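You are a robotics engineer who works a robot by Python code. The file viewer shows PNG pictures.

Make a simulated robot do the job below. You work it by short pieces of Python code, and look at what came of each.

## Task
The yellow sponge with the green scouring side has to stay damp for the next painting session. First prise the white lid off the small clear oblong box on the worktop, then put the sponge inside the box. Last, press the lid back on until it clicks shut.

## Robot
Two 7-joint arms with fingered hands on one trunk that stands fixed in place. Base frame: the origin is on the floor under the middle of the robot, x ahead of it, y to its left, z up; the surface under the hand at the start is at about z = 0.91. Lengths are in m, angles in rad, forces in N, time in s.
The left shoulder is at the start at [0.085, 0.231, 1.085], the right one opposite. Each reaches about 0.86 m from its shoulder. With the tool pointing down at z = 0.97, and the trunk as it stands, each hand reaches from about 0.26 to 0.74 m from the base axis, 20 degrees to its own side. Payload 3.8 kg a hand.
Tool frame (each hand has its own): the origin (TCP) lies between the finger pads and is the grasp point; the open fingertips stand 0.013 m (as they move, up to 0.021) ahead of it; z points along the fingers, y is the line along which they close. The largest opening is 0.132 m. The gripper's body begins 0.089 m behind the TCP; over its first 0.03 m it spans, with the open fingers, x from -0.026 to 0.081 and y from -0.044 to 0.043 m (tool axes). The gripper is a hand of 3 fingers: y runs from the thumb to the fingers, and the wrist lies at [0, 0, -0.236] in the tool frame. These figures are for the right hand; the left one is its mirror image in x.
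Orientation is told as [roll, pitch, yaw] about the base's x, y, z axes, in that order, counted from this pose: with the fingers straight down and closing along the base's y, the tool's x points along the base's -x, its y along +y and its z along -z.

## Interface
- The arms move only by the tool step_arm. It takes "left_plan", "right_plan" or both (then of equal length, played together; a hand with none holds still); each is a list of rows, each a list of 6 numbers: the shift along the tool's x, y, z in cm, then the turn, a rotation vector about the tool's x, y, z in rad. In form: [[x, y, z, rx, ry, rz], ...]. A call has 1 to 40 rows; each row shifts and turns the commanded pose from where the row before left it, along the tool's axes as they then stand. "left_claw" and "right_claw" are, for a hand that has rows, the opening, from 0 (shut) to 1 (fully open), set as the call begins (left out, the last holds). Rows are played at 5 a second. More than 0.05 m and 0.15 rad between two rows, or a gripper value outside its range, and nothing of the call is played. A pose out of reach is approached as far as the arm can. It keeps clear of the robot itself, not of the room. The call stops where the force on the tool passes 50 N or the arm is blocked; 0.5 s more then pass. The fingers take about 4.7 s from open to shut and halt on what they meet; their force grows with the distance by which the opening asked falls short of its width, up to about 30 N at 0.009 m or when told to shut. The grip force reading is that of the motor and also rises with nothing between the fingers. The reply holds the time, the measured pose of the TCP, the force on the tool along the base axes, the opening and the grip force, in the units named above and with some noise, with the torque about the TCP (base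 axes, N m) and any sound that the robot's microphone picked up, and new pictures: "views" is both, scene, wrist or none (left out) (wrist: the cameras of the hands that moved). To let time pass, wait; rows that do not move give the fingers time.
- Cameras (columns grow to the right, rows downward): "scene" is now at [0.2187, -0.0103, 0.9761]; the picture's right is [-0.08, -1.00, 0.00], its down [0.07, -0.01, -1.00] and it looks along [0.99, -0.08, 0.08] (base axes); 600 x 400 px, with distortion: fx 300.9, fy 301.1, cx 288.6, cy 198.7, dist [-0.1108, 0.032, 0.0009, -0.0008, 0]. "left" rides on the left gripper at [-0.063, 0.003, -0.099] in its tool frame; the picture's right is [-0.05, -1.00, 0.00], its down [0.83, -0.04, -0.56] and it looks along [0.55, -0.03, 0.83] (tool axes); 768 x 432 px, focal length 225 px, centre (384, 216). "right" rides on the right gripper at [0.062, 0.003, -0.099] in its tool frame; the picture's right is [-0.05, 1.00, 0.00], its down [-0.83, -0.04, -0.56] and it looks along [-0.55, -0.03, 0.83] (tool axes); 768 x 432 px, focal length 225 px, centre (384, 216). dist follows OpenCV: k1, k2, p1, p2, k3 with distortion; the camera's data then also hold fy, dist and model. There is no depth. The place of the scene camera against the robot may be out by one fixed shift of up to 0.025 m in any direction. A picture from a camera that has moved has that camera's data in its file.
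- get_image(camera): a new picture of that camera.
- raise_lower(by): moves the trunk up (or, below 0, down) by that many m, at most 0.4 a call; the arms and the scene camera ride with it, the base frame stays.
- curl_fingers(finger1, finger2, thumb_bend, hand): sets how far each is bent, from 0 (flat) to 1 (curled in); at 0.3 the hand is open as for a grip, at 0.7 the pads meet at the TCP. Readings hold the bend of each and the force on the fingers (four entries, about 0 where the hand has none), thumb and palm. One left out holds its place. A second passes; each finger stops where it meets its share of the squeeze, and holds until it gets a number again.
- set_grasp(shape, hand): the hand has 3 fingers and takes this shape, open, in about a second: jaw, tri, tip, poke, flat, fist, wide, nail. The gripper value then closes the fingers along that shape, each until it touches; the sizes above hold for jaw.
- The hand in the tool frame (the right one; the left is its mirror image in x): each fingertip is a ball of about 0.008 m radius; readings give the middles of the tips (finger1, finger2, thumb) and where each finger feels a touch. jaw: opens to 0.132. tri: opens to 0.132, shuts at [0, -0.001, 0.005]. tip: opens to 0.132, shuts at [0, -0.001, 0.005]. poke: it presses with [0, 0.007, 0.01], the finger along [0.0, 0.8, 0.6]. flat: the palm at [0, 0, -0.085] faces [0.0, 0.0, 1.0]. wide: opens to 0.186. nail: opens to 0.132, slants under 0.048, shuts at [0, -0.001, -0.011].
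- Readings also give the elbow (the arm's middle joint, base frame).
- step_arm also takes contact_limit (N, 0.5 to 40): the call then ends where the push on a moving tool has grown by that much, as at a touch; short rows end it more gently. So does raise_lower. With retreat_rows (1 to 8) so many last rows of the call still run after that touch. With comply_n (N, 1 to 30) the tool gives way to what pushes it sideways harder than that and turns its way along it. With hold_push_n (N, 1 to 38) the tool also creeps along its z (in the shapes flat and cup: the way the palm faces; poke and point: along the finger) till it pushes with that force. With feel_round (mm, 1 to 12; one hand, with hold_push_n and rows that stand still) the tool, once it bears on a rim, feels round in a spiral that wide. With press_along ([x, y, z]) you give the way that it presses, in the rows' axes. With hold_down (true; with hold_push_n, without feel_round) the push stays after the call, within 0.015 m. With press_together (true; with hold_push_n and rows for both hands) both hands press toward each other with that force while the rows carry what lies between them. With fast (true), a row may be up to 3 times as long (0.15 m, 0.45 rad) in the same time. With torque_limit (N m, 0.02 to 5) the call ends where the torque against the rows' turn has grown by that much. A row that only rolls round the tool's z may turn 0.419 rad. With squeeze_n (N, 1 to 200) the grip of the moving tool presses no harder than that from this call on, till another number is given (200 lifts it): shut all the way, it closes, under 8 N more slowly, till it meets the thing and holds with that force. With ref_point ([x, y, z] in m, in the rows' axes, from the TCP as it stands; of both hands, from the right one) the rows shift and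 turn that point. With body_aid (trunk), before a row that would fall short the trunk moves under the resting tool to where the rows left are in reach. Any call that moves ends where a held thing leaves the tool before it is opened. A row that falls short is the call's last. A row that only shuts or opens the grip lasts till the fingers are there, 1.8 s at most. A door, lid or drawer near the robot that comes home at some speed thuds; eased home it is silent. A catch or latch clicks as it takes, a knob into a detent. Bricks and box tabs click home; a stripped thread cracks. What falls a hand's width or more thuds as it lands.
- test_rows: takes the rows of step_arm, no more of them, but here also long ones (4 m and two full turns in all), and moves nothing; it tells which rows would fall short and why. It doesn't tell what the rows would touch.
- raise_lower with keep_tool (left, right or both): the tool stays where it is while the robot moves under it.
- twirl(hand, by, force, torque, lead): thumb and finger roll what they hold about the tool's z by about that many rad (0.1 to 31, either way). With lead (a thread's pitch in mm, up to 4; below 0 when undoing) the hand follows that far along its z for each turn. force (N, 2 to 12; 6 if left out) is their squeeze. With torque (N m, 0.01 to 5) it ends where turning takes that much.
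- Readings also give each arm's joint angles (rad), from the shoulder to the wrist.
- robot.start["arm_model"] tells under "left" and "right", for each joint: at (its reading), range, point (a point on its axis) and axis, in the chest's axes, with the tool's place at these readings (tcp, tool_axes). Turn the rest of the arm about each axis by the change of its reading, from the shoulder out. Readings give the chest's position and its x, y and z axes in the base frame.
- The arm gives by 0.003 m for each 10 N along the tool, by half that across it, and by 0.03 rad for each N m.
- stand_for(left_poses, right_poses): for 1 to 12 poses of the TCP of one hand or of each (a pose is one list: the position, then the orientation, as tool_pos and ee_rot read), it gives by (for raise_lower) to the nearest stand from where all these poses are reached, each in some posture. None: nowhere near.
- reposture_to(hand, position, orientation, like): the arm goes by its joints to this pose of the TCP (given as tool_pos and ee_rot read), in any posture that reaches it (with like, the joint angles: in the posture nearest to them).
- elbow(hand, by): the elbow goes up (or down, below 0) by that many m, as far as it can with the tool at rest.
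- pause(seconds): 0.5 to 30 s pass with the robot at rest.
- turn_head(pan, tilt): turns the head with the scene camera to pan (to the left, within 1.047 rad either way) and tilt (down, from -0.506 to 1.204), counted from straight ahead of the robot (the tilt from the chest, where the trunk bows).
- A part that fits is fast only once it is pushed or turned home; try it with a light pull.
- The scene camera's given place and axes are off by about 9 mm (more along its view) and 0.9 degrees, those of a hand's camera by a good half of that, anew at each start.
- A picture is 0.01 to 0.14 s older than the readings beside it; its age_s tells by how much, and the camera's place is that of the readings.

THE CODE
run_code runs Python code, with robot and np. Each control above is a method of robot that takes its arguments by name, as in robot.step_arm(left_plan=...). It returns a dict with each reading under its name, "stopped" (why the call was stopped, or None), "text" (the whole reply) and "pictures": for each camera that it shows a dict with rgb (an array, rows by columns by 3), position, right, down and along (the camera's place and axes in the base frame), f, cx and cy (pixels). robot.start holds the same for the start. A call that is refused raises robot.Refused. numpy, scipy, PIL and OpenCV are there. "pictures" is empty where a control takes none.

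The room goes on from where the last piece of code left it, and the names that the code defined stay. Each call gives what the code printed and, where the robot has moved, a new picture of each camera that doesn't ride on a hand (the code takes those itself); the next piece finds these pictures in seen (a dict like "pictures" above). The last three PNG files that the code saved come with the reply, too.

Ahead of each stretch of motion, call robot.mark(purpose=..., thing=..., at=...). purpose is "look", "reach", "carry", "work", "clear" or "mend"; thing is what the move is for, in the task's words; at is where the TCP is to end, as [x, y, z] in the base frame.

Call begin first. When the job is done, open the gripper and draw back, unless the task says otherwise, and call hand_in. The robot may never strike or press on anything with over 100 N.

Request:
begin()

```text
The code runs in /workdir/runs/start0.
clock: 0.0
left_tool_pos: [0.389, 0.2052, 1.1767]
left_ee_rot: [-0.001, -0.002, 0.001]
left_contact_force: [0.1, 0.1, 0.3]
left_moment: [-0.01, -0.01, 0.0]
left_gripper_width: 0.132
left_finger_force: 0.0
left_shape: jaw
left_bend: [0.3, 0.3, 0.3]
left_finger forces: [0.1, 0.1, 0.0, 0.0, 0.0, 0.1]
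left_fingertips: [[-0.012, 0.0742, 0.0046], [0.0115, 0.0737, 0.0049], [0.0005, -0.075, 0.0042]]
left_joint angles: [2.735, 1.349, -1.389, 1.731, -0.848, 2.011, -0.433]
left_elbow: [0.2593, 0.4332, 1.2679]
right_tool_pos: [0.4287, -0.0977, 1.2483]
right_ee_rot: [0.001, 0.0, 0.0]
right_contact_force: [0.3, 0.7, -0.8]
right_moment: [0.01, 0.03, 0.02]
right_gripper_width: 0.1319
right_finger_force: 0.1
right_shape: jaw
right_bend: [0.3, 0.3, 0.3]
right_finger forces: [0.1, 0.0, 0.0, 0.0, 0.0, 0.0]
right_fingertips: [[0.0114, 0.0747, 0.0048], [-0.0118, 0.0739, 0.005], [-0.0002, -0.0745, 0.0038]]
right_joint angles: [2.96, 0.923, -1.658, 1.216, -0.764, 2.011, 2.581]
right_elbow: [0.2714, -0.3084, 1.3398]
trunk travel left (down, up): [-0.366, 0.115]
chest position: [0.0435, 0.0015, 1.0661]
chest axes: [[0.886, 0.0, -0.4637], [0.0, 1.0, 0.0], [0.4637, 0.0, 0.886]]
head pan, tilt: [-0.082, -0.075]
at 0 s; pictures: scene
```

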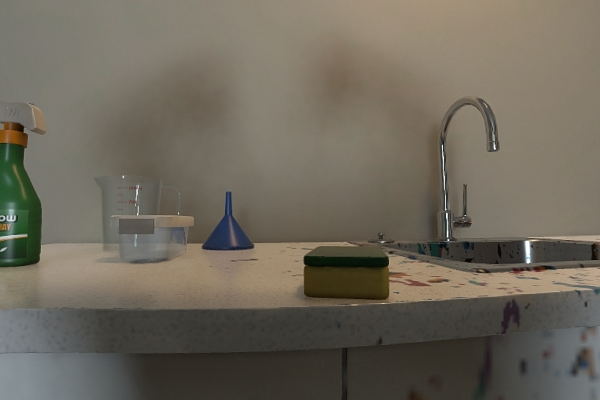

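```python
from PIL import Image
import cv2, json
print({k:(v if k not in('pictures','text') else '') for k,v in robot.start.items()})
P={}
for c in ['scene','left','right']:
    r=robot.get_image(camera=c)
    p=r['pictures'][c]; P[c]=p
    print(c,{k:v for k,v in p.items() if k!='rgb'})
    im=Image.fromarray(p['rgb']); im=im.resize((im.width*2,im.height*2),Image.LANCZOS); im.save(c+'0.png')
```

```text
{'stopped': None, 'text': '', 'clock': 0.0, 'left_tool_pos': [0.389, 0.2052, 1.1767], 'left_ee_rot': [-0.001, -0.002, 0.001], 'left_contact_force': [0.1, 0.1, 0.3], 'left_moment': [-0.01, -0.01, 0.0], 'left_gripper_width': 0.132, 'left_finger_force': 0.0, 'left_shape': 'jaw', 'left_bend': [0.3, 0.3, 0.3], 'left_finger forces': [0.1, 0.1, 0.0, 0.0, 0.0, 0.1], 'left_fingertips': [[-0.012, 0.0742, 0.0046], [0.0115, 0.0737, 0.0049], [0.0005, -0.075, 0.0042]], 'left_joint angles': [2.735, 1.349, -1.389, 1.731, -0.848, 2.011, -0.433], 'left_elbow': [0.2593, 0.4332, 1.2679], 'right_tool_pos': [0.4287, -0.0977, 1.2483], 'right_ee_rot': [0.001, 0.0, 0.0], 'right_contact_force': [0.3, 0.7, -0.8], 'right_moment': [0.01, 0.03, 0.02], 'right_gripper_width': 0.1319, 'right_finger_force': 0.1, 'right_shape': 'jaw', 'right_bend': [0.3, 0.3, 0.3], 'right_finger forces': [0.1, 0.0, 0.0, 0.0, 0.0, 0.0], 'right_fingertips': [[0.0114, 0.0747, 0.0048], [-0.0118, 0.0739, 0.005], [-0.0002, -0.0745, 0.0038]], 'right_joint angles': [2.96, 0.923, -1.658, 1.216, -0.764, 2.011, 2.581], 'right_elbow': [0.2714, -0.3084, 1.3398], 'trunk travel left (down, up)': [-0.366, 0.115], 'chest position': [0.0435, 0.0015, 1.0661], 'chest axes': [[0.886, 0.0, -0.4637], [0.0, 1.0, 0.0], [0.4637, 0.0, 0.886]], 'head pan, tilt': [-0.082, -0.075], 'pictures': '', 'arm_model': {'left': {'at': [2.73528, 1.34966, -1.38893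, 1.73067, -0.8491, 2.00992, -0.43197], 'range': [[-1.15192, 2.96706], [-0.40143, 2.56563], [-2.56563, 2.56563], [0.03491, 2.51327], [-2.86234, 2.86234], [-2.00713, 2.00713], [-3.00197, 3.00197]], 'point': [[0.02, 0.1739, 0.0], [0.0281, 0.2313, 0.0374], [0.0471, 0.2984, 0.1044], [0.0966, 0.4336, 0.2808], [0.1162, 0.3722, 0.3568], [0.1441, 0.2059, 0.4688], [0.1697, 0.2058, 0.4201]], 'axis': [[0.0, -0.9553, -0.2955], [-0.9186, -0.1168, 0.3776], [-0.1968, -0.6934, -0.6932], [0.9654, -0.0137, -0.2604], [-0.1376, 0.8217, -0.5531], [0.8041, 0.4187, 0.422], [-0.465, 0.0007, 0.8853]], 'slides': [False, False, False, False, False, False, False], 'tcp': [0.254, 0.2057, 0.2595], 'tool_axes': [[-0.8853, 0.0, -0.465], [0.0003, 1.0, -0.0006], [0.465, -0.0007, -0.8853]]}, 'right': {'at': [2.96008, 0.92415, -1.65719, 1.21597, -0.76376, 2.00992, 2.58134], 'range': [[-1.15192, 2.96706], [-0.40143, 2.56563], [-2.56563, 2.56563], [0.03491, 2.51327], [-2.86234, 2.86234], [-2.00713, 2.00713], [-3.00197, 3.00197]], 'point': [[0.02, -0.1739, 0.0], [0.0237, -0.231, 0.0387], [0.0379, -0.2621, 0.1291], [0.0766, -0.3072, 0.3488], [0.1005, -0.2528, 0.4289], [0.1469, -0.0976, 0.5503], [0.1724, -0.0976, 0.5016]], 'axis': [[0.0, -0.9553, 0.2955], [0.9836, -0.0534, -0.1725], [0.1465, -0.3224, 0.9352], [-0.9708, 0.1348, 0.1986], [0.2291, 0.7665, 0.5999], [-0.7505, 0.5316, -0.3926], [0.4637, 0.0002, -0.886]], 'slides': [False, False, False, False, False, False, False], 'tcp': [0.2564, -0.0976, 0.3409], 'tool_axes': [[-0.886, 0.0002, -0.4637], [0.0001, 1.0, 0.0003], [0.4637, 0.0002, -0.886]]}}}
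scene {'position': array([ 0.2187, -0.0103,  0.9761]), 'right': array([-0.0817, -0.9967,  0.    ]), 'down': array([ 0.0748, -0.0061, -0.9972]), 'along': array([ 0.9938, -0.0815,  0.0751]), 'f': 300.9, 'cx': 288.6, 'cy': 198.7, 'fy': 301.1, 'dist': array([-0.1108,  0.032 ,  0.0009, -0.0008,  0.    ]), 'model': 'radial', 'age_s': 0.038}
left {'position': array([0.4502, 0.2087, 1.2746]), 'right': array([ 0.0526, -0.9987,  0.0012]), 'down': array([-0.8311, -0.0431,  0.5545]), 'along': array([-0.5536, -0.0302, -0.8322]), 'f': 225.4, 'cx': 384.0, 'cy': 216.0, 'age_s': 0.043}
right {'position': array([ 0.3662, -0.0933,  1.347 ]), 'right': array([ 5.390e-02,  9.985e-01, -8.000e-04]), 'down': array([ 0.8313, -0.0444,  0.554 ]), 'along': array([ 0.5532, -0.0305, -0.8325]), 'f': 225.4, 'cx': 384.0, 'cy': 216.0, 'age_s': 0.044}
at 0 s; pictures: scene0.png, left0.png, right0.png
```

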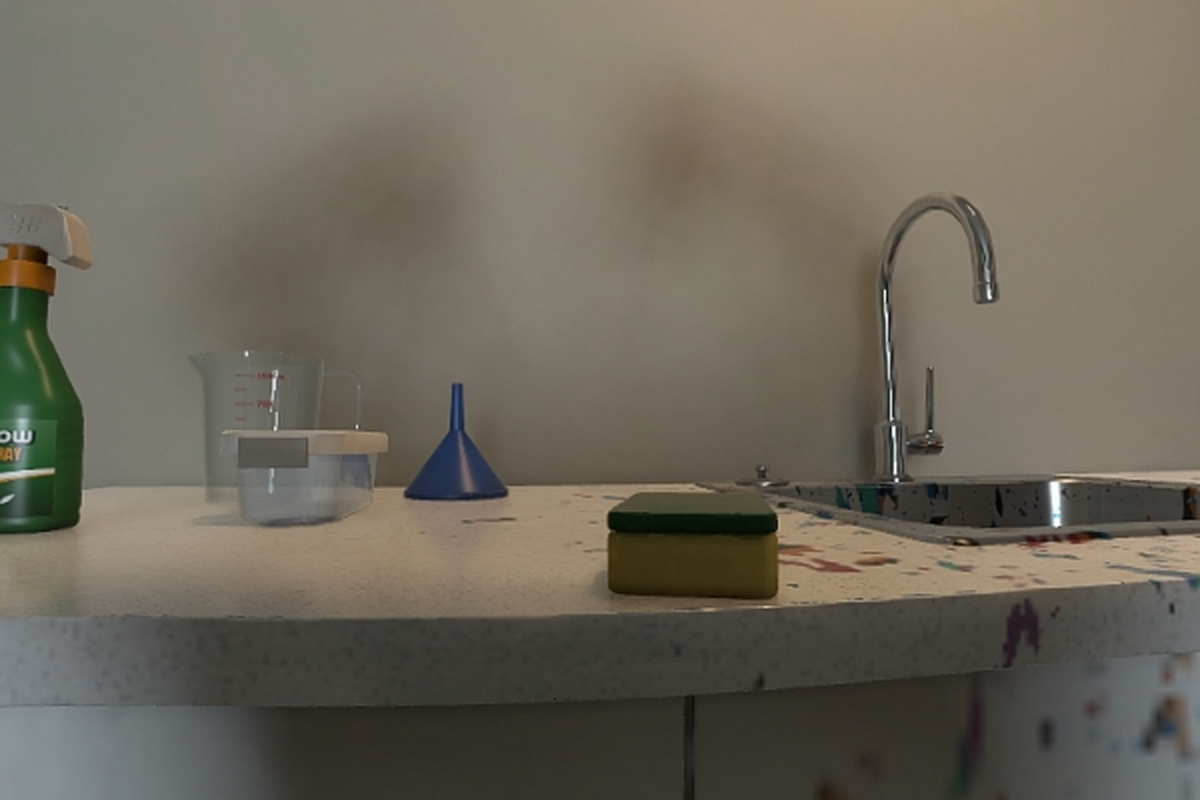

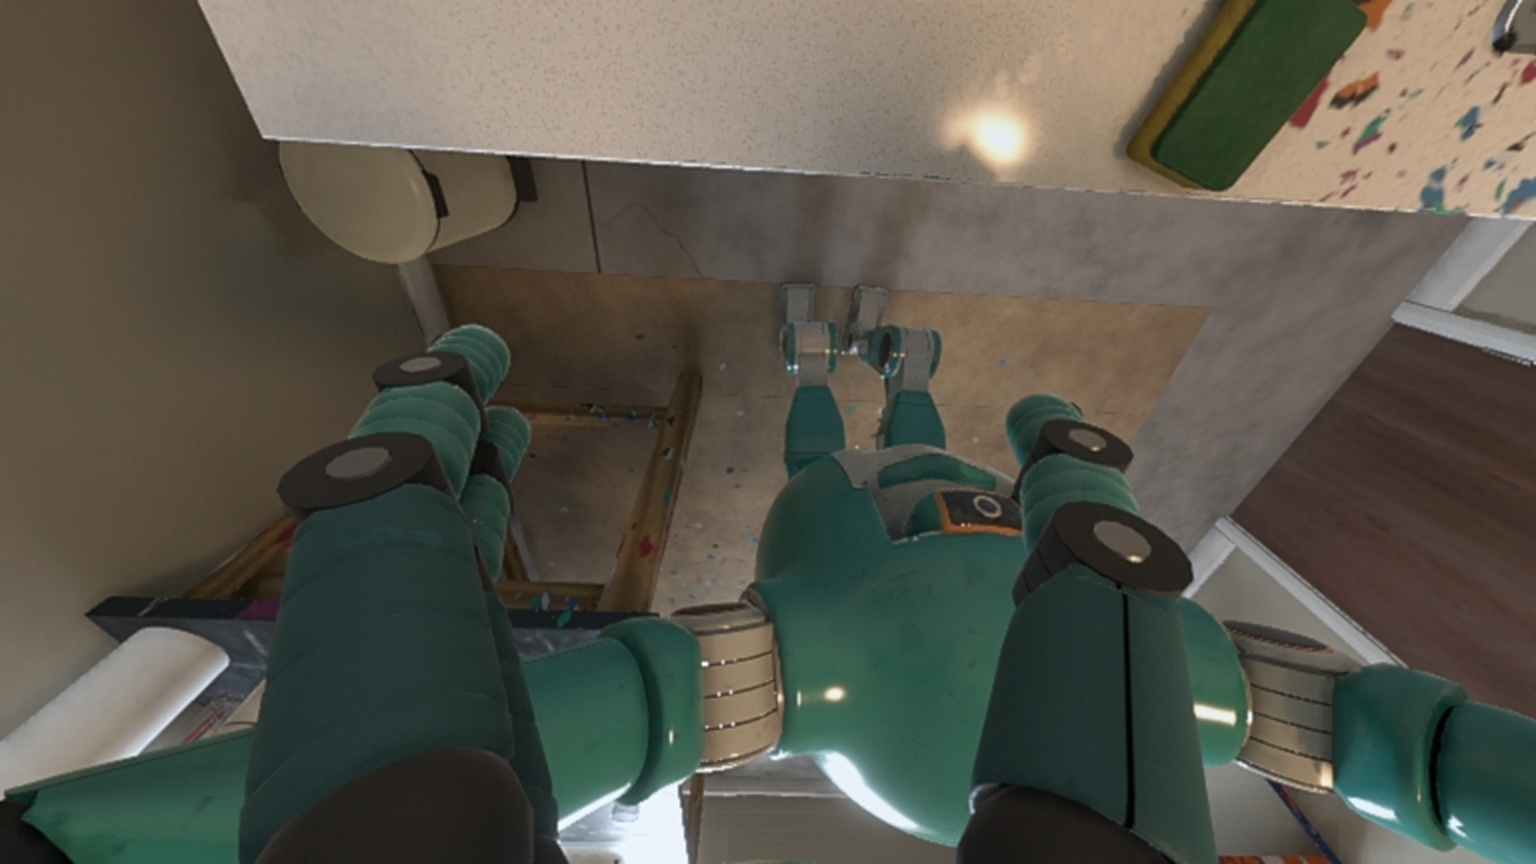

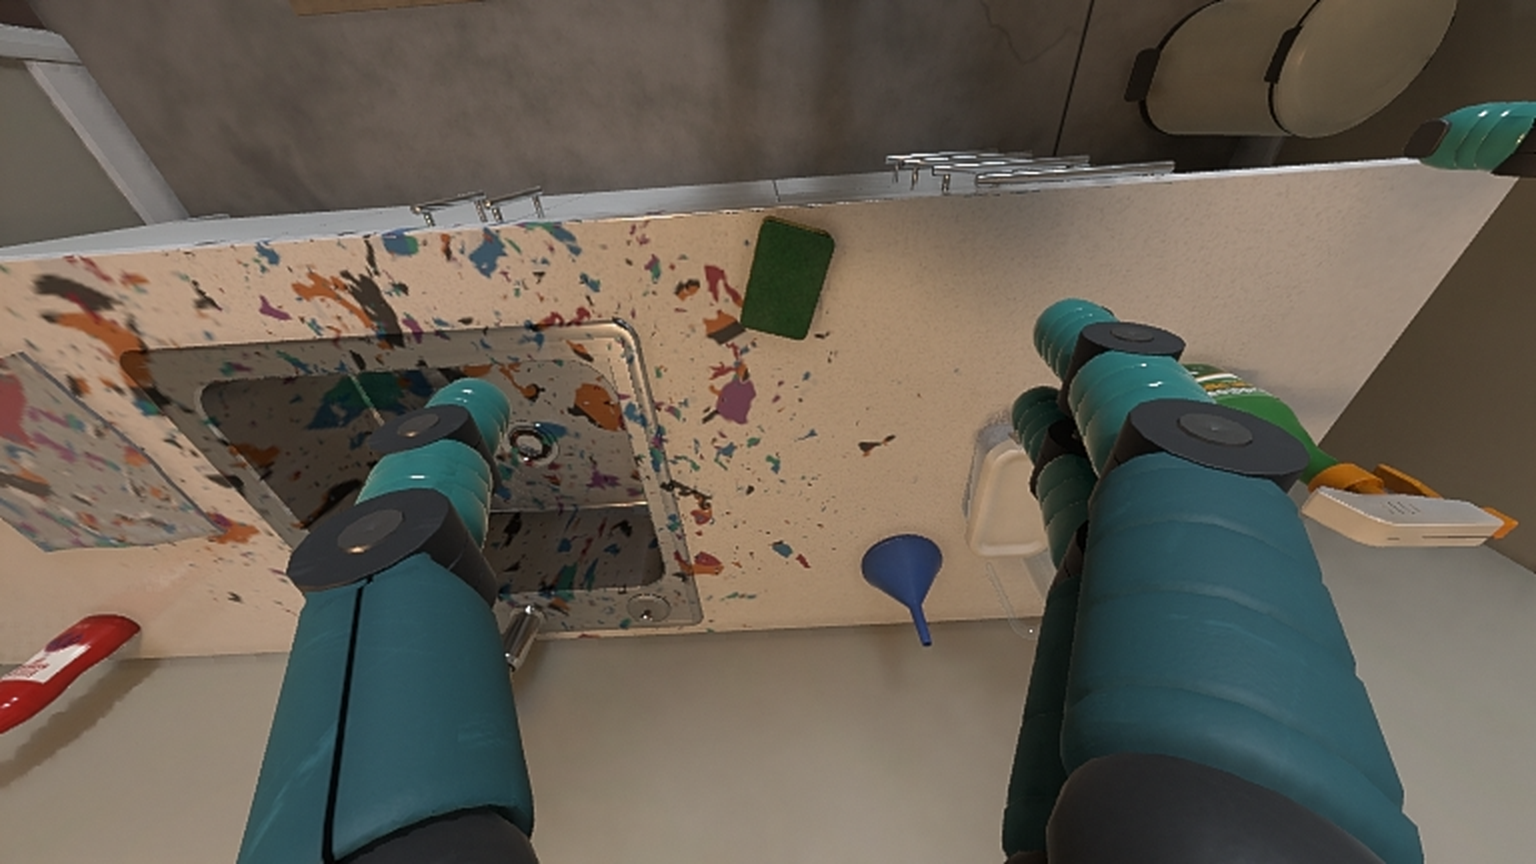

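```python
from scipy.spatial.transform import Rotation as Rot
def ray(p,u,v):
    if 'dist' in p and p['dist'] is not None:
        K=np.array([[p['f'],0,p['cx']],[0,p.get('fy',p['f']),p['cy']],[0,0,1]])
        x,y=cv2.undistortPoints(np.array([[[u,v]]],float),K,np.array(p['dist'],float))[0,0]
    else:
        x=(u-p['cx'])/p['f']; y=(v-p['cy'])/p['f']
    d=np.array(p['along'])+x*np.array(p['right'])+y*np.array(p['down'])
    return np.array(p['position']),d/np.linalg.norm(d)
def onz(p,u,v,z):
    o,d=ray(p,u,v); return o+d*(z-o[2])/d[2]
def proj(p,X):
    X=np.atleast_2d(X)-np.array(p['position'])
    x=X@np.array(p['right']);y=X@np.array(p['down']);z=X@np.array(p['along'])
    x=x/z;y=y/z
    if 'dist' in p and p['dist'] is not None:
        k1,k2,p1,p2,k3=p['dist'];r2=x*x+y*y;s=1+k1*r2+k2*r2*r2+k3*r2**3
        x,y=x*s+2*p1*x*y+p2*(r2+2*x*x),y*s+p1*(r2+2*y*y)+2*p2*x*y
    return np.stack([p['cx']+p['f']*x,p['cy']+p.get('fy',p['f'])*y],1)
def tri(obs):
    A=np.zeros((3,3));b=np.zeros(3)
    for p,u,v in obs:
        o,d=ray(p,u,v);M=np.eye(3)-np.outer(d,d);A+=M;b+=M@o
    X=np.linalg.solve(A,b)
    return X,[np.linalg.norm(np.cross(X-ray(p,u,v)[0],ray(p,u,v)[1])) for p,u,v in obs]
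def crop(p,x0,y0,x1,y1,s,name,gamma=1.0,grid=10,pts=None,lines=None):
    rgb=p['rgb'] if isinstance(p,dict) else p
    a=rgb[y0:y1,x0:x1].astype(np.float32)
    a=cv2.resize(a,None,fx=s,fy=s,interpolation=cv2.INTER_CUBIC)
    a=(np.clip(a/255,0,1)**gamma*255).astype(np.uint8).copy()
    if grid:
        for x in range((x0//grid+1)*grid,x1,grid):
            X=int((x-x0+0.5)*s); cv2.line(a,(X,0),(X,8),(255,255,0),1); cv2.putText(a,str(x),(X-12,20),0,0.38,(255,255,0),1)
        for y in range((y0//grid+1)*grid,y1,grid):
            Y=int((y-y0+0.5)*s); cv2.line(a,(0,Y),(8,Y),(255,255,0),1); cv2.putText(a,str(y),(10,Y+4),0,0.38,(255,255,0),1)
    f=lambda q:(int(round((q[0]-x0+0.5)*s)),int(round((q[1]-y0+0.5)*s)))
    if pts is not None:
        for q in pts: cv2.circle(a,f(q),2,(255,0,0),-1)
    if lines is not None:
        cols=[(255,0,0),(0,255,0),(0,128,255),(255,0,255),(0,255,255),(255,128,0)]
        for i,L in enumerate(lines):
            for q0,q1 in zip(L[:-1],L[1:]):
                if np.all(np.abs(q0)<5000) and np.all(np.abs(q1)<5000): cv2.line(a,f(q0),f(q1),cols[i%6],1,cv2.LINE_AA)
    Image.fromarray(a).save(name)
def avg(c,n=6):
    ims=[]
    for i in range(n):
        p=robot.get_image(camera=c)['pictures'][c]; ims.append(p['rgb'].astype(np.float32))
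    p=dict(p); p['rgb']=np.mean(ims,0); return p
S0=avg('scene'); R0=avg('right'); L0=avg('left')
crop(S0,85,165,215,275,9,'a.png',0.8)
crop(R0,450,180,570,330,7,'b.png',1.0)
crop(R0,350,90,440,185,9,'c.png',0.8)
print(onz(S0,150,262,0.91),onz(S0,305,297,0.91),onz(S0,388,299,0.91))
print(onz(R0,485,277,0.975),onz(R0,495,220,0.975))
print(robot.get_image(camera='scene')['text'])
```

```text
[0.71381758 0.17316029 0.91      ] [ 0.48242589 -0.04633794  0.91      ] [ 0.46607933 -0.11533694  0.91      ]
[0.80323723 0.12725624 0.975     ] [0.63489462 0.11480134 0.975     ]
taken
at 0 s; pictures: a.png, b.png, c.png
```

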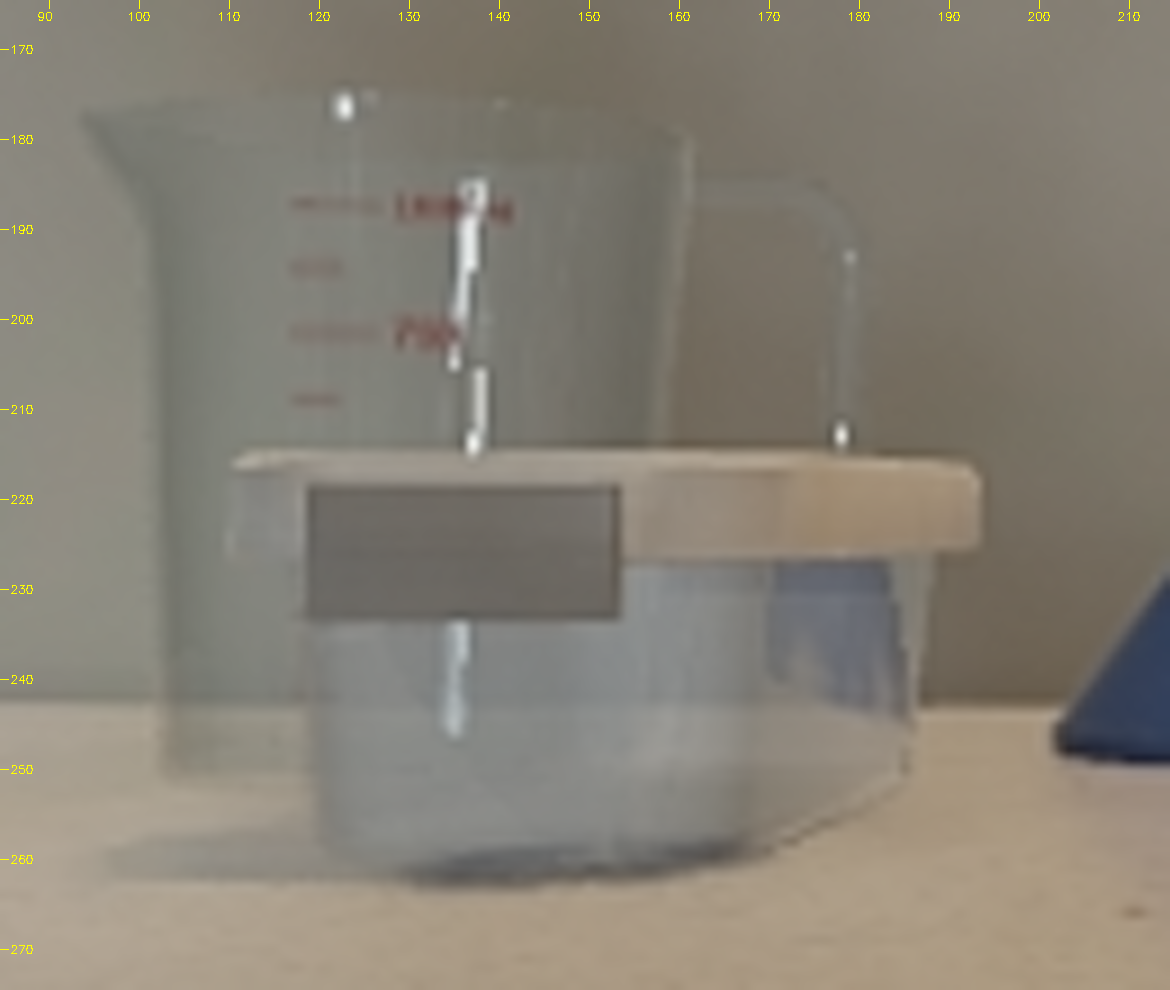

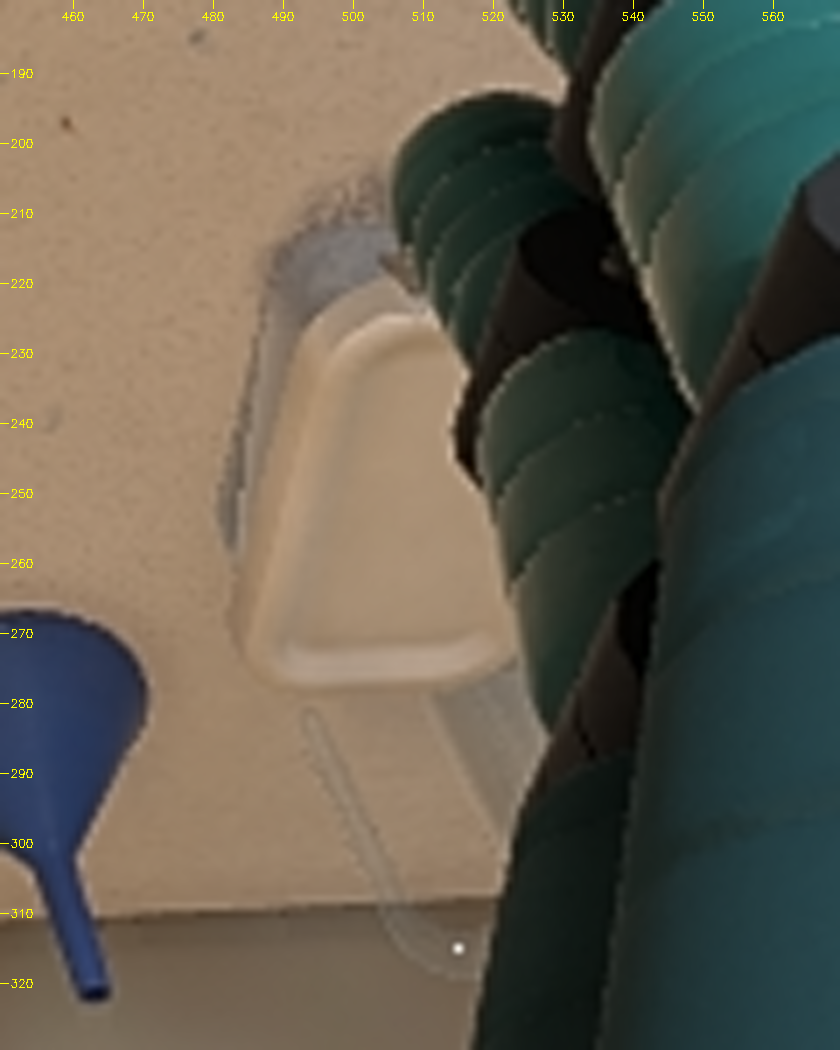

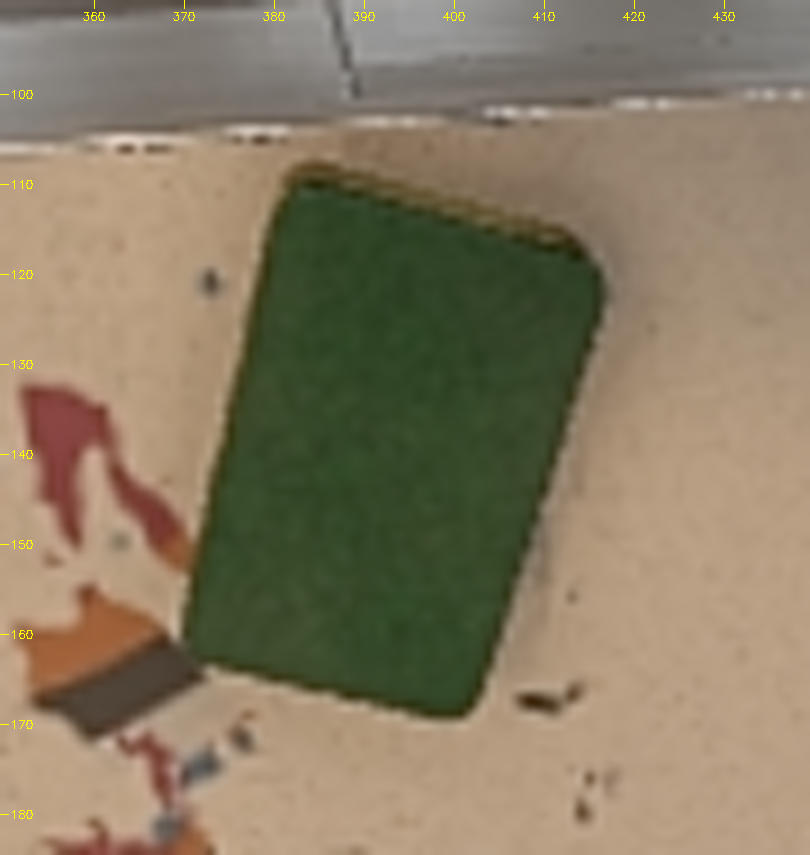

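```python
R00=np.diag([-1.,1,-1])
def Rm(rpy): return Rot.from_euler('xyz',rpy).as_matrix()@R00
def rpy(R): return Rot.from_matrix(R@R00.T).as_euler('xyz')
# sponge corners (top)
print('sponge near-left top',tri([(R0,416,118),(L0,1152/2,158/2),(S0,304,257)]))
print('sponge near-right top',tri([(R0,381,109),(L0,1222/2,192/2),(S0,389,258)]))
print('sponge far-right top',tri([(R0,370,162),(L0,1367/2,15/2),(S0,381,246.5)]))
print('L/R only',tri([(R0,416,118),(L0,1152/2,158/2)]),tri([(R0,381,109),(L0,1222/2,192/2)]),tri([(R0,370,162),(L0,1367/2,15/2)]))
print('paint spot',tri([(R0,687/2,289/2),(L0,1356/2,91/2)]))
print('funnel tip',tri([(R0,463,321),(S0,228.5,191.5)]))
print('tab corner',tri([(R0,504,216),(S0,153.5,233)]))
print('jug handle',tri([(R0,510,318),(S0,177,186)]))
print('spray nozzle back',tri([(R0,1305/2,510/2),(S0,45,133)]))
for uv in [(497,232),(487,270),(492,277),(515,277),(523,272),(507,224)]:
    print(uv,onz(R0,*uv,0.98))
print('table edge',onz(R0,400,102.5,0.91),onz(L0,400,85,0.91))
for tilt in [0,0.2,0.4,0.6,0.8]:
    for x in [0.68,0.72,0.76]:
        r=robot.stand_for(left_poses=[[x,0.16,0.975,0,-tilt,0]])
        print(tilt,x,r['text'][:150].replace('\n',' | '))
```

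```text
sponge near-left top (array([ 0.44542831, -0.04004814,  0.94449152]), [np.float64(0.006048219232011968), np.float64(0.00692272882168208), np.float64(0.004795357288407153)])
sponge near-right top (array([ 0.42854071, -0.09835938,  0.94401573]), [np.float64(0.005368301558618813), np.float64(0.00840860792964923), np.float64(0.005812599384420749)])
sponge far-right top (array([ 0.51658424, -0.12549014,  0.94441386]), [np.float64(0.004378191474262086), np.float64(0.008826704037461244), np.float64(0.007042871494964019)])
L/R only (array([ 0.44649582, -0.0430318 ,  0.92932532]), [np.float64(0.00272403485173608), np.float64(0.0027240348517362407)]) (array([ 0.42950713, -0.10262827,  0.92739324]), [np.float64(0.002881691587270452), np.float64(0.002881691587270468)]) (array([ 0.5210008 , -0.12928634,  0.92856212]), [np.float64(0.0026285107466026015), np.float64(0.0026285107466025703)])
paint spot (array([ 0.49186106, -0.18054236,  0.89968759]), [np.float64(0.001471274587223715), np.float64(0.001471274587223722)])
funnel tip (array([0.87769837, 0.0665884 , 1.04068813]), [np.float64(0.0005882614907175681), np.float64(0.0005882614907175553)])
tab corner (array([0.63685022, 0.14021356, 0.95954376]), [np.float64(0.0003858797897081534), np.float64(0.0003858797897081602)])
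jug handle (array([0.85822487, 0.17044761, 1.04883663]), [np.float64(0.0032672170361326726), np.float64(0.0032672170361327546)])
spray nozzle back (array([0.62469843, 0.2954743 , 1.09679659]), [np.float64(0.0013403389092471658), np.float64(0.0013403389092472612)])
(497, 232) [0.6618215 0.122637  0.98     ]
(487, 270) [0.77348156 0.12430947 0.98      ]
(492, 277) [0.79824691 0.14094737 0.98      ]
(515, 277) [0.80115046 0.19566438 0.98      ]
(523, 272) [0.78472261 0.20976986 0.98      ]
(507, 224) [0.64242591 0.13810841 0.98      ]
table edge [ 0.42062261 -0.06863507  0.91      ] [0.42908929 0.1846825  0.91      ]
0 0.68 by: None
0 0.72 by: None
0 0.76 by: None
0.2 0.68 by: 0.0
0.2 0.72 by: None
0.2 0.76 by: None
0.4 0.68 by: 0.0
0.4 0.72 by: 0.0
0.4 0.76 by: None
0.6 0.68 by: 0.0
0.6 0.72 by: 0.0
0.6 0.76 by: 0.0
0.8 0.68 by: 0.0
0.8 0.72 by: 0.0
0.8 0.76 by: 0.0
at 0 s; pictures: scene
```

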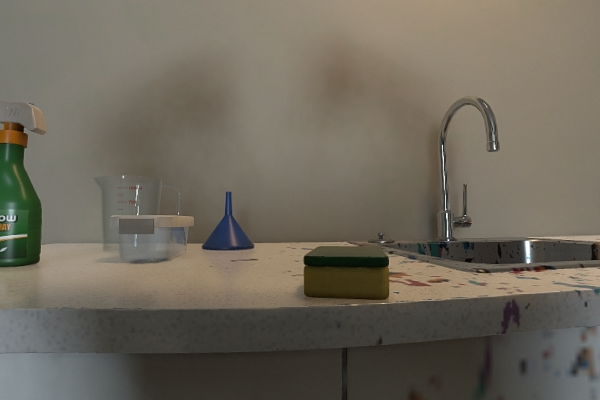

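```python
from scipy.spatial.transform import Slerp
from scipy.interpolate import CubicSpline, PchipInterpolator
last=dict(robot.start)
CMD={h:(np.array(last[h+'_tool_pos']),Rm(last[h+'_ee_rot'])) for h in('left','right')}
def meas(h): return np.array(last[h+'_tool_pos']),Rm(last[h+'_ee_rot'])
def sync(h): CMD[h]=meas(h)
def dense(start,wps,smooth=True):
    Ps=[np.array(start[0],float)]+[np.array(w[0],float) for w in wps]; Rs=[start[1]]+[w[1] for w in wps]
    s=[0]
    for i in range(1,len(Ps)):
        s.append(s[-1]+max(np.linalg.norm(Ps[i]-Ps[i-1]),Rot.from_matrix(Rs[i-1].T@Rs[i]).magnitude()*0.28,1e-5))
    s=np.array(s)
    fp=PchipInterpolator(s,np.array(Ps)) if smooth else (lambda t:np.stack([np.interp(t,s,np.array(Ps)[:,k]) for k in range(3)],-1))
    fr=Slerp(s,Rot.from_matrix(np.array(Rs)))
    return s[-1],fp,fr
def prof(n):
    t=(np.arange(n)+0.5)/n
    k=min(0.5,2.5/n)
    v=np.minimum(1,np.minimum(t,1-t)/k); return np.cumsum(v)/v.sum()
def torows(start,poses):
    p,R=start; rows=[]
    for q,Q in poses:
        rows.append(list(map(float,np.r_[R.T@(q-p)*100,Rot.from_matrix(R.T@Q).as_rotvec()]))); p,R=q,Q
    return rows
def plan(targets,step=0.035,n=None,smooth=True,flat=False):
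    D={h:dense(CMD[h],w,smooth) for h,w in targets.items()}
    L=max(d[0] for d in D.values())
    pf=(lambda n:np.arange(1,n+1)/n) if flat else prof
    if n is None:
        n=1
        while np.diff(np.r_[0,pf(n)]).max()*L>step: n+=1
    while True:
        out={}
        for h,(l,fp,fr) in D.items():
            t=np.clip(pf(n)*l,0,l); out[h]=torows(CMD[h],list(zip(fp(t),fr(t).as_matrix())))
        ok=all(np.linalg.norm(r[:3])<4.95 and np.linalg.norm(r[3:])<0.148 for o in out.values() for r in o)
        if ok: return out
        n+=1
def brief(r,hands=('left','right')):
    print('t',r.get('clock'),'stopped:',r.get('stopped'))
    for h in hands:
        print(' ',h,'pos',r[h+'_tool_pos'],'rot',r[h+'_ee_rot'],'F',r[h+'_contact_force'],'M',r[h+'_moment'],'w',r[h+'_gripper_width'],'gf',r[h+'_finger_force'],'ff',r[h+'_finger forces'])
    for k in r:
        if k not in robot.start and k not in('pictures','text'): print('  ',k,':',r[k])
def upd(r):
    last.update({k:v for k,v in r.items() if k!='pictures'}); return r
def move(step=0.035,n=None,hold=0,smooth=True,flat=False,test=False,left=None,right=None,quiet=False,**kw):
    T={h:(w if isinstance(w,list) else [w]) for h,w in(('left',left),('right',right)) if w is not None}
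    rows=plan(T,step,n,smooth,flat)
    args={h+'_plan':rows[h]+[[0.]*6]*hold for h in rows}
    if test:
        r=robot.test_rows(**args); print(len(list(args.values())[0]),'rows:',r['text']); return r
    r=upd(robot.step_arm(**args,**kw))
    for h in T:
        if r.get('stopped') or 'hold_push_n' in kw or 'comply_n' in kw: sync(h)
        else: CMD[h]=(np.array(T[h][-1][0],float),T[h][-1][1])
    if not quiet: brief(r)
    return r
tg=([0.58,0.165,1.07],Rm([0,-0.75,0]))
move(left=tg,test=True)
robot.mark(purpose='reach',thing='white lid',at=tg[0])
r=move(left=tg)
print(r['text'])
L1=avg('left'); print({k:v for k,v in L1.items() if k!='rgb'})
crop(L1,0,0,768,432,2,'a.png',grid=50)
```

```text
9 rows: every row is in reach
left fingertips at the last pose, as now bent (base frame): [[0.592, 0.239, 1.075], [0.574, 0.239, 1.059], [0.582, 0.09, 1.068]]
t 2.3 stopped: None
  left pos [0.5815, 0.167, 1.0714] rot [0.0, -0.751, 0.003] F [0.2, -0.4, -0.2] M [0.03, -0.03, 0.0] w 0.132 gf 0.0 ff [0.0, 0.0, 0.0, 0.1, 0.0, 0.1]
  right pos [0.4287, -0.0977, 1.2483] rot [0.001, 0.0, 0.0] F [-0.5, 1.0, 1.1] M [0.03, 0.01, -0.04] w 0.1319 gf 0.1 ff [0.0, 0.1, 0.0, 0.1, 0.0, 0.1]
   left joints allow a turn about the tool's z of : [2.618, -3.316]
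clock: 2.3
left_tool_pos: [0.5815, 0.167, 1.0714]
left_ee_rot: [0.0, -0.751, 0.003]
left_contact_force: [0.2, -0.4, -0.2]
left_moment: [0.03, -0.03, 0.0]
left_gripper_width: 0.132
left_finger_force: 0.0
left_shape: jaw
left_bend: [0.3, 0.3, 0.3]
left_finger forces: [0.0, 0.0, 0.0, 0.1, 0.0, 0.1]
left_fingertips: [[-0.012, 0.0742, 0.0046], [0.0115, 0.0737, 0.0049], [0.0005, -0.075, 0.0042]]
left_joint angles: [2.456, 1.33, -1.489, 2.04, -1.789, 1.368, -0.272]
left_elbow: [0.2959, 0.4343, 1.2203]
right_tool_pos: [0.4287, -0.0977, 1.2483]
right_ee_rot: [0.001, 0.0, 0.0]
right_contact_force: [-0.5, 1.0, 1.1]
right_moment: [0.03, 0.01, -0.04]
right_gripper_width: 0.1319
right_finger_force: 0.1
right_shape: jaw
right_bend: [0.3, 0.3, 0.3]
right_finger forces: [0.0, 0.1, 0.0, 0.1, 0.0, 0.1]
right_fingertips: [[0.0114, 0.0747, 0.0048], [-0.0118, 0.0739, 0.005], [-0.0002, -0.0745, 0.0038]]
right_joint angles: [2.96, 0.923, -1.656, 1.215, -0.764, 2.011, 2.581]
right_elbow: [0.2714, -0.3084, 1.3398]
left joints allow a turn about the tool's z of: [2.618, -3.316]
trunk travel left (down, up): [-0.366, 0.115]
chest position: [0.0436, 0.0015, 1.0658]
chest axes: [[0.8858, 0.0, -0.4641], [0.0, 1.0, 0.0], [0.4641, 0.0, 0.8858]]
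head pan, tilt: [-0.082, -0.075]
{'position': array([0.5584, 0.1694, 1.1851]), 'right': array([ 0.0401, -0.9985,  0.0373]), 'down': array([-0.986 , -0.0456, -0.1606]), 'along': array([ 0.1622, -0.0304, -0.9863]), 'f': 225.4, 'cx': 384.0, 'cy': 216.0, 'age_s': 0.033}
at 2 s; pictures: scene, a.png
```

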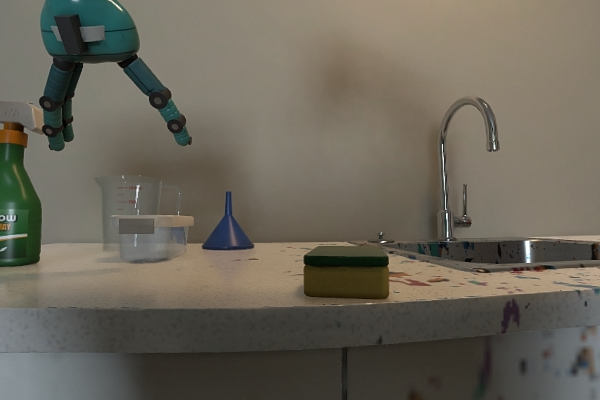

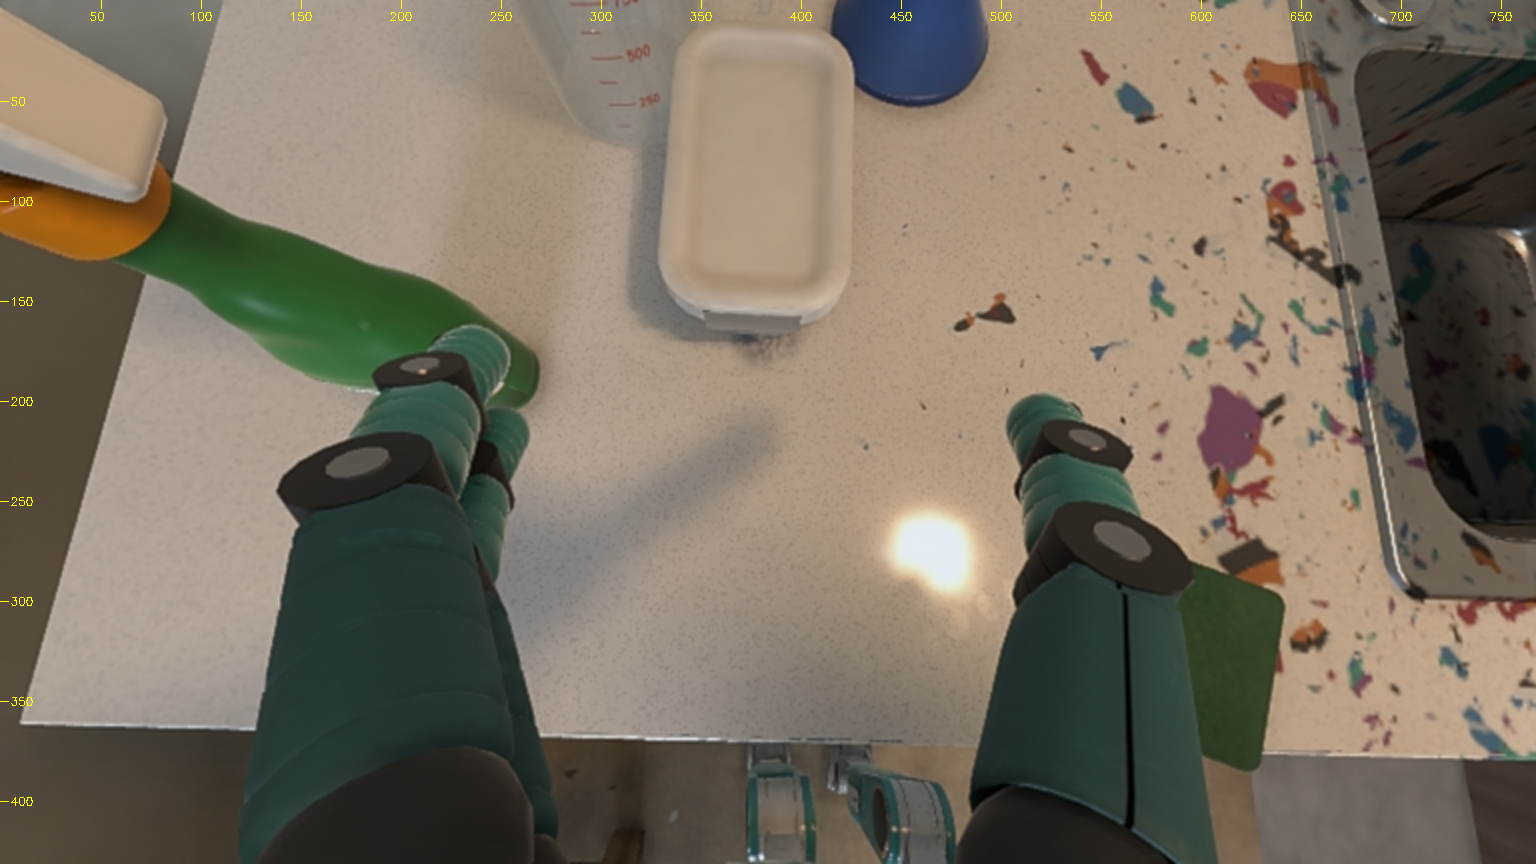

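```python
crop(L1,315,0,440,185,6,'a.png',1.2)
crop(L1,320,120,435,180,12,'b.png',1.0)
S1=avg('scene'); R1=avg('right')
print(L1['position'],S1['position'],R1['position'])
p,R=meas('left')
tips=np.array(last['left_fingertips'])@R.T+p
crop(S1,20,90,260,280,6,'c.png',0.8,pts=proj(S1,tips))
print('paint spots')
print(tri([(R0,687/2,289/2),(L0,1356/2,91/2),(L1,1308/2,636/2)]))
print(tri([(L0,1356/2,91/2),(L1,1308/2,636/2)]))
print(tri([(R0,459,197),(L1,923/2,405/2)]))
print(tri([(R0,478,185),(L1,865/2,445/2)]))
print(tri([(R0,783/2,550/2),(L1,1135/2,100/2)]))
```

```text
[0.5584 0.1694 1.1851] [ 0.2187 -0.0103  0.9758] [ 0.3662 -0.0934  1.347 ]
paint spots
(array([ 0.4919208 , -0.18054874,  0.90004138]), [np.float64(0.0016334227343935183), np.float64(0.0013275020146951487), np.float64(0.0004078569999125121)])
(array([ 0.49283464, -0.17746945,  0.90315192]), [np.float64(0.0001381044003760625), np.float64(0.00013810440037612367)])
(array([0.62480064, 0.0612548 , 0.89949815]), [np.float64(0.003449802359650679), np.float64(0.003449802359650675)])
(array([0.59709486, 0.09909509, 0.8982386 ]), [np.float64(0.003209583651891981), np.float64(0.0032095836518919603)])
(array([ 0.86297242, -0.09903205,  0.90650371]), [np.float64(0.0011737832226900366), np.float64(0.001173783222689921)])
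at 2 s; pictures: a.png, b.png, c.png
```

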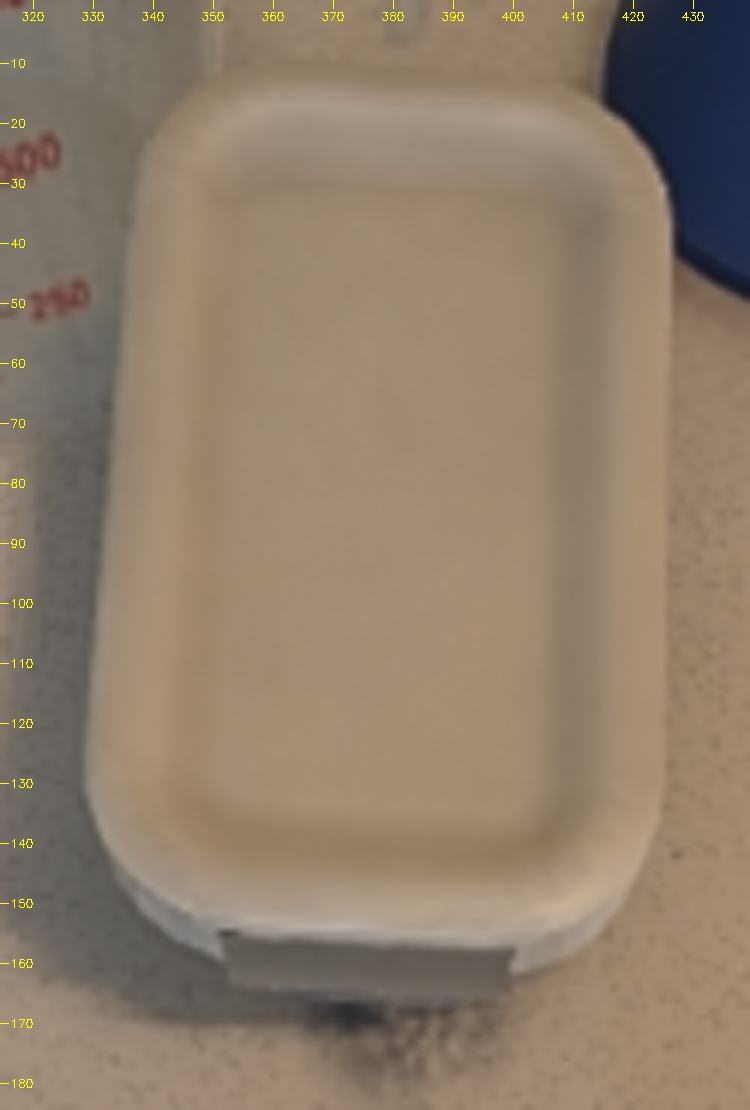

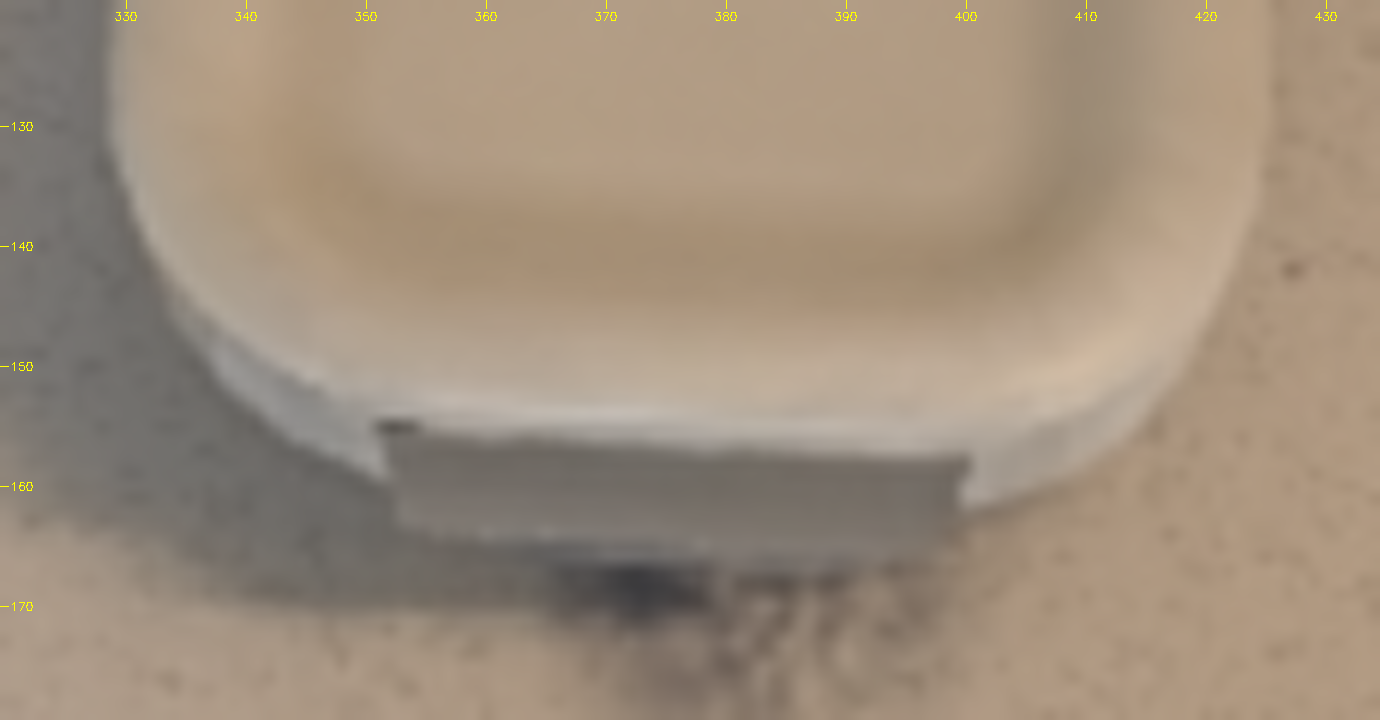

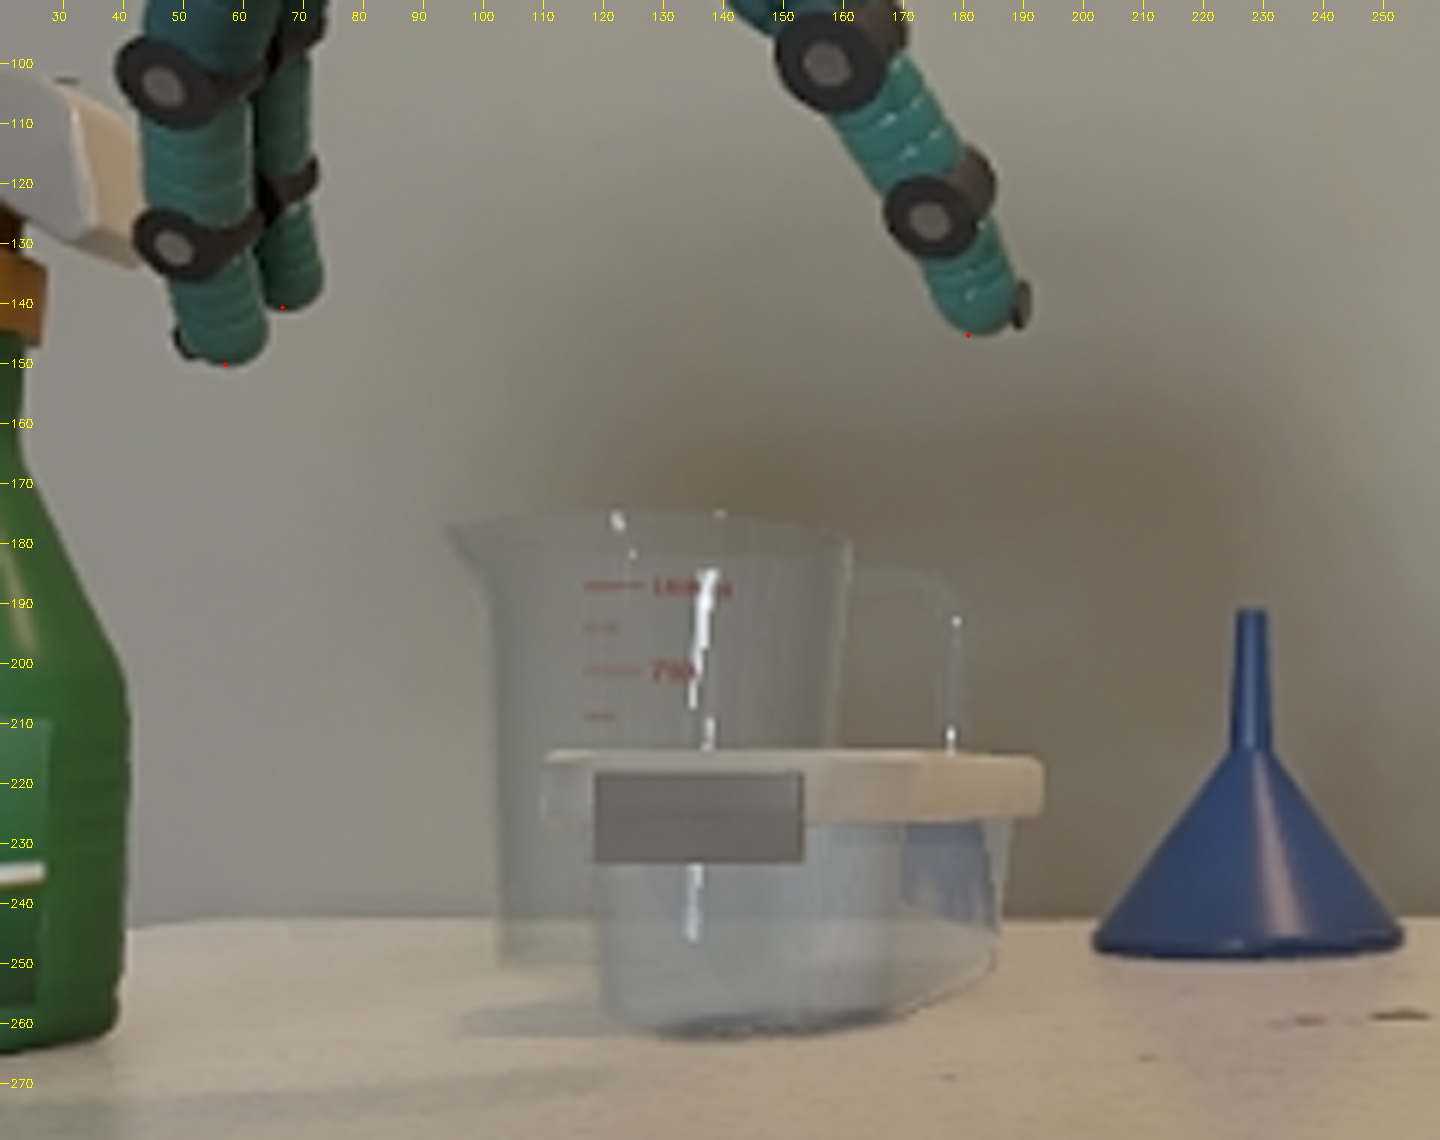

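```python
def ball(p,c,r=0.008):
    o=np.array(p['position']); d=c-o; D=np.linalg.norm(d); d/=D
    a=np.cross(d,[0.3,0.5,0.8]); a/=np.linalg.norm(a); b=np.cross(d,a)
    cc=c-d*r*r/D; rr=r*np.sqrt(1-r*r/D/D); t=np.linspace(0,2*np.pi,40)
    return proj(p,cc+rr*(np.outer(np.cos(t),a)+np.outer(np.sin(t),b)))
def tipsw(h):
    p,R=meas(h); return np.array(last[h+'_fingertips'])@R.T+p
crop(L1,180,140,600,260,4,'a.png',0.8,grid=20,lines=[ball(L1,c) for c in tipsw('left')])
crop(R1,180,140,600,260,4,'b.png',0.8,grid=20,lines=[ball(R1,c) for c in tipsw('right')])
crop(R1,0,0,768,432,2,'c.png',0.8,grid=50,lines=[ball(R1,c) for c in tipsw('left')])
print(proj(L1,tipsw('left')),proj(R1,tipsw('right')))
```

```text
[[232.71795353 175.14264044]
 [247.58362775 214.69020976]
 [520.55909921 210.22557954]] [[530.88434095 179.9213521 ]
 [516.41285449 218.24058713]
 [245.57278267 213.71833747]]
at 2 s; pictures: a.png, b.png, c.png
```

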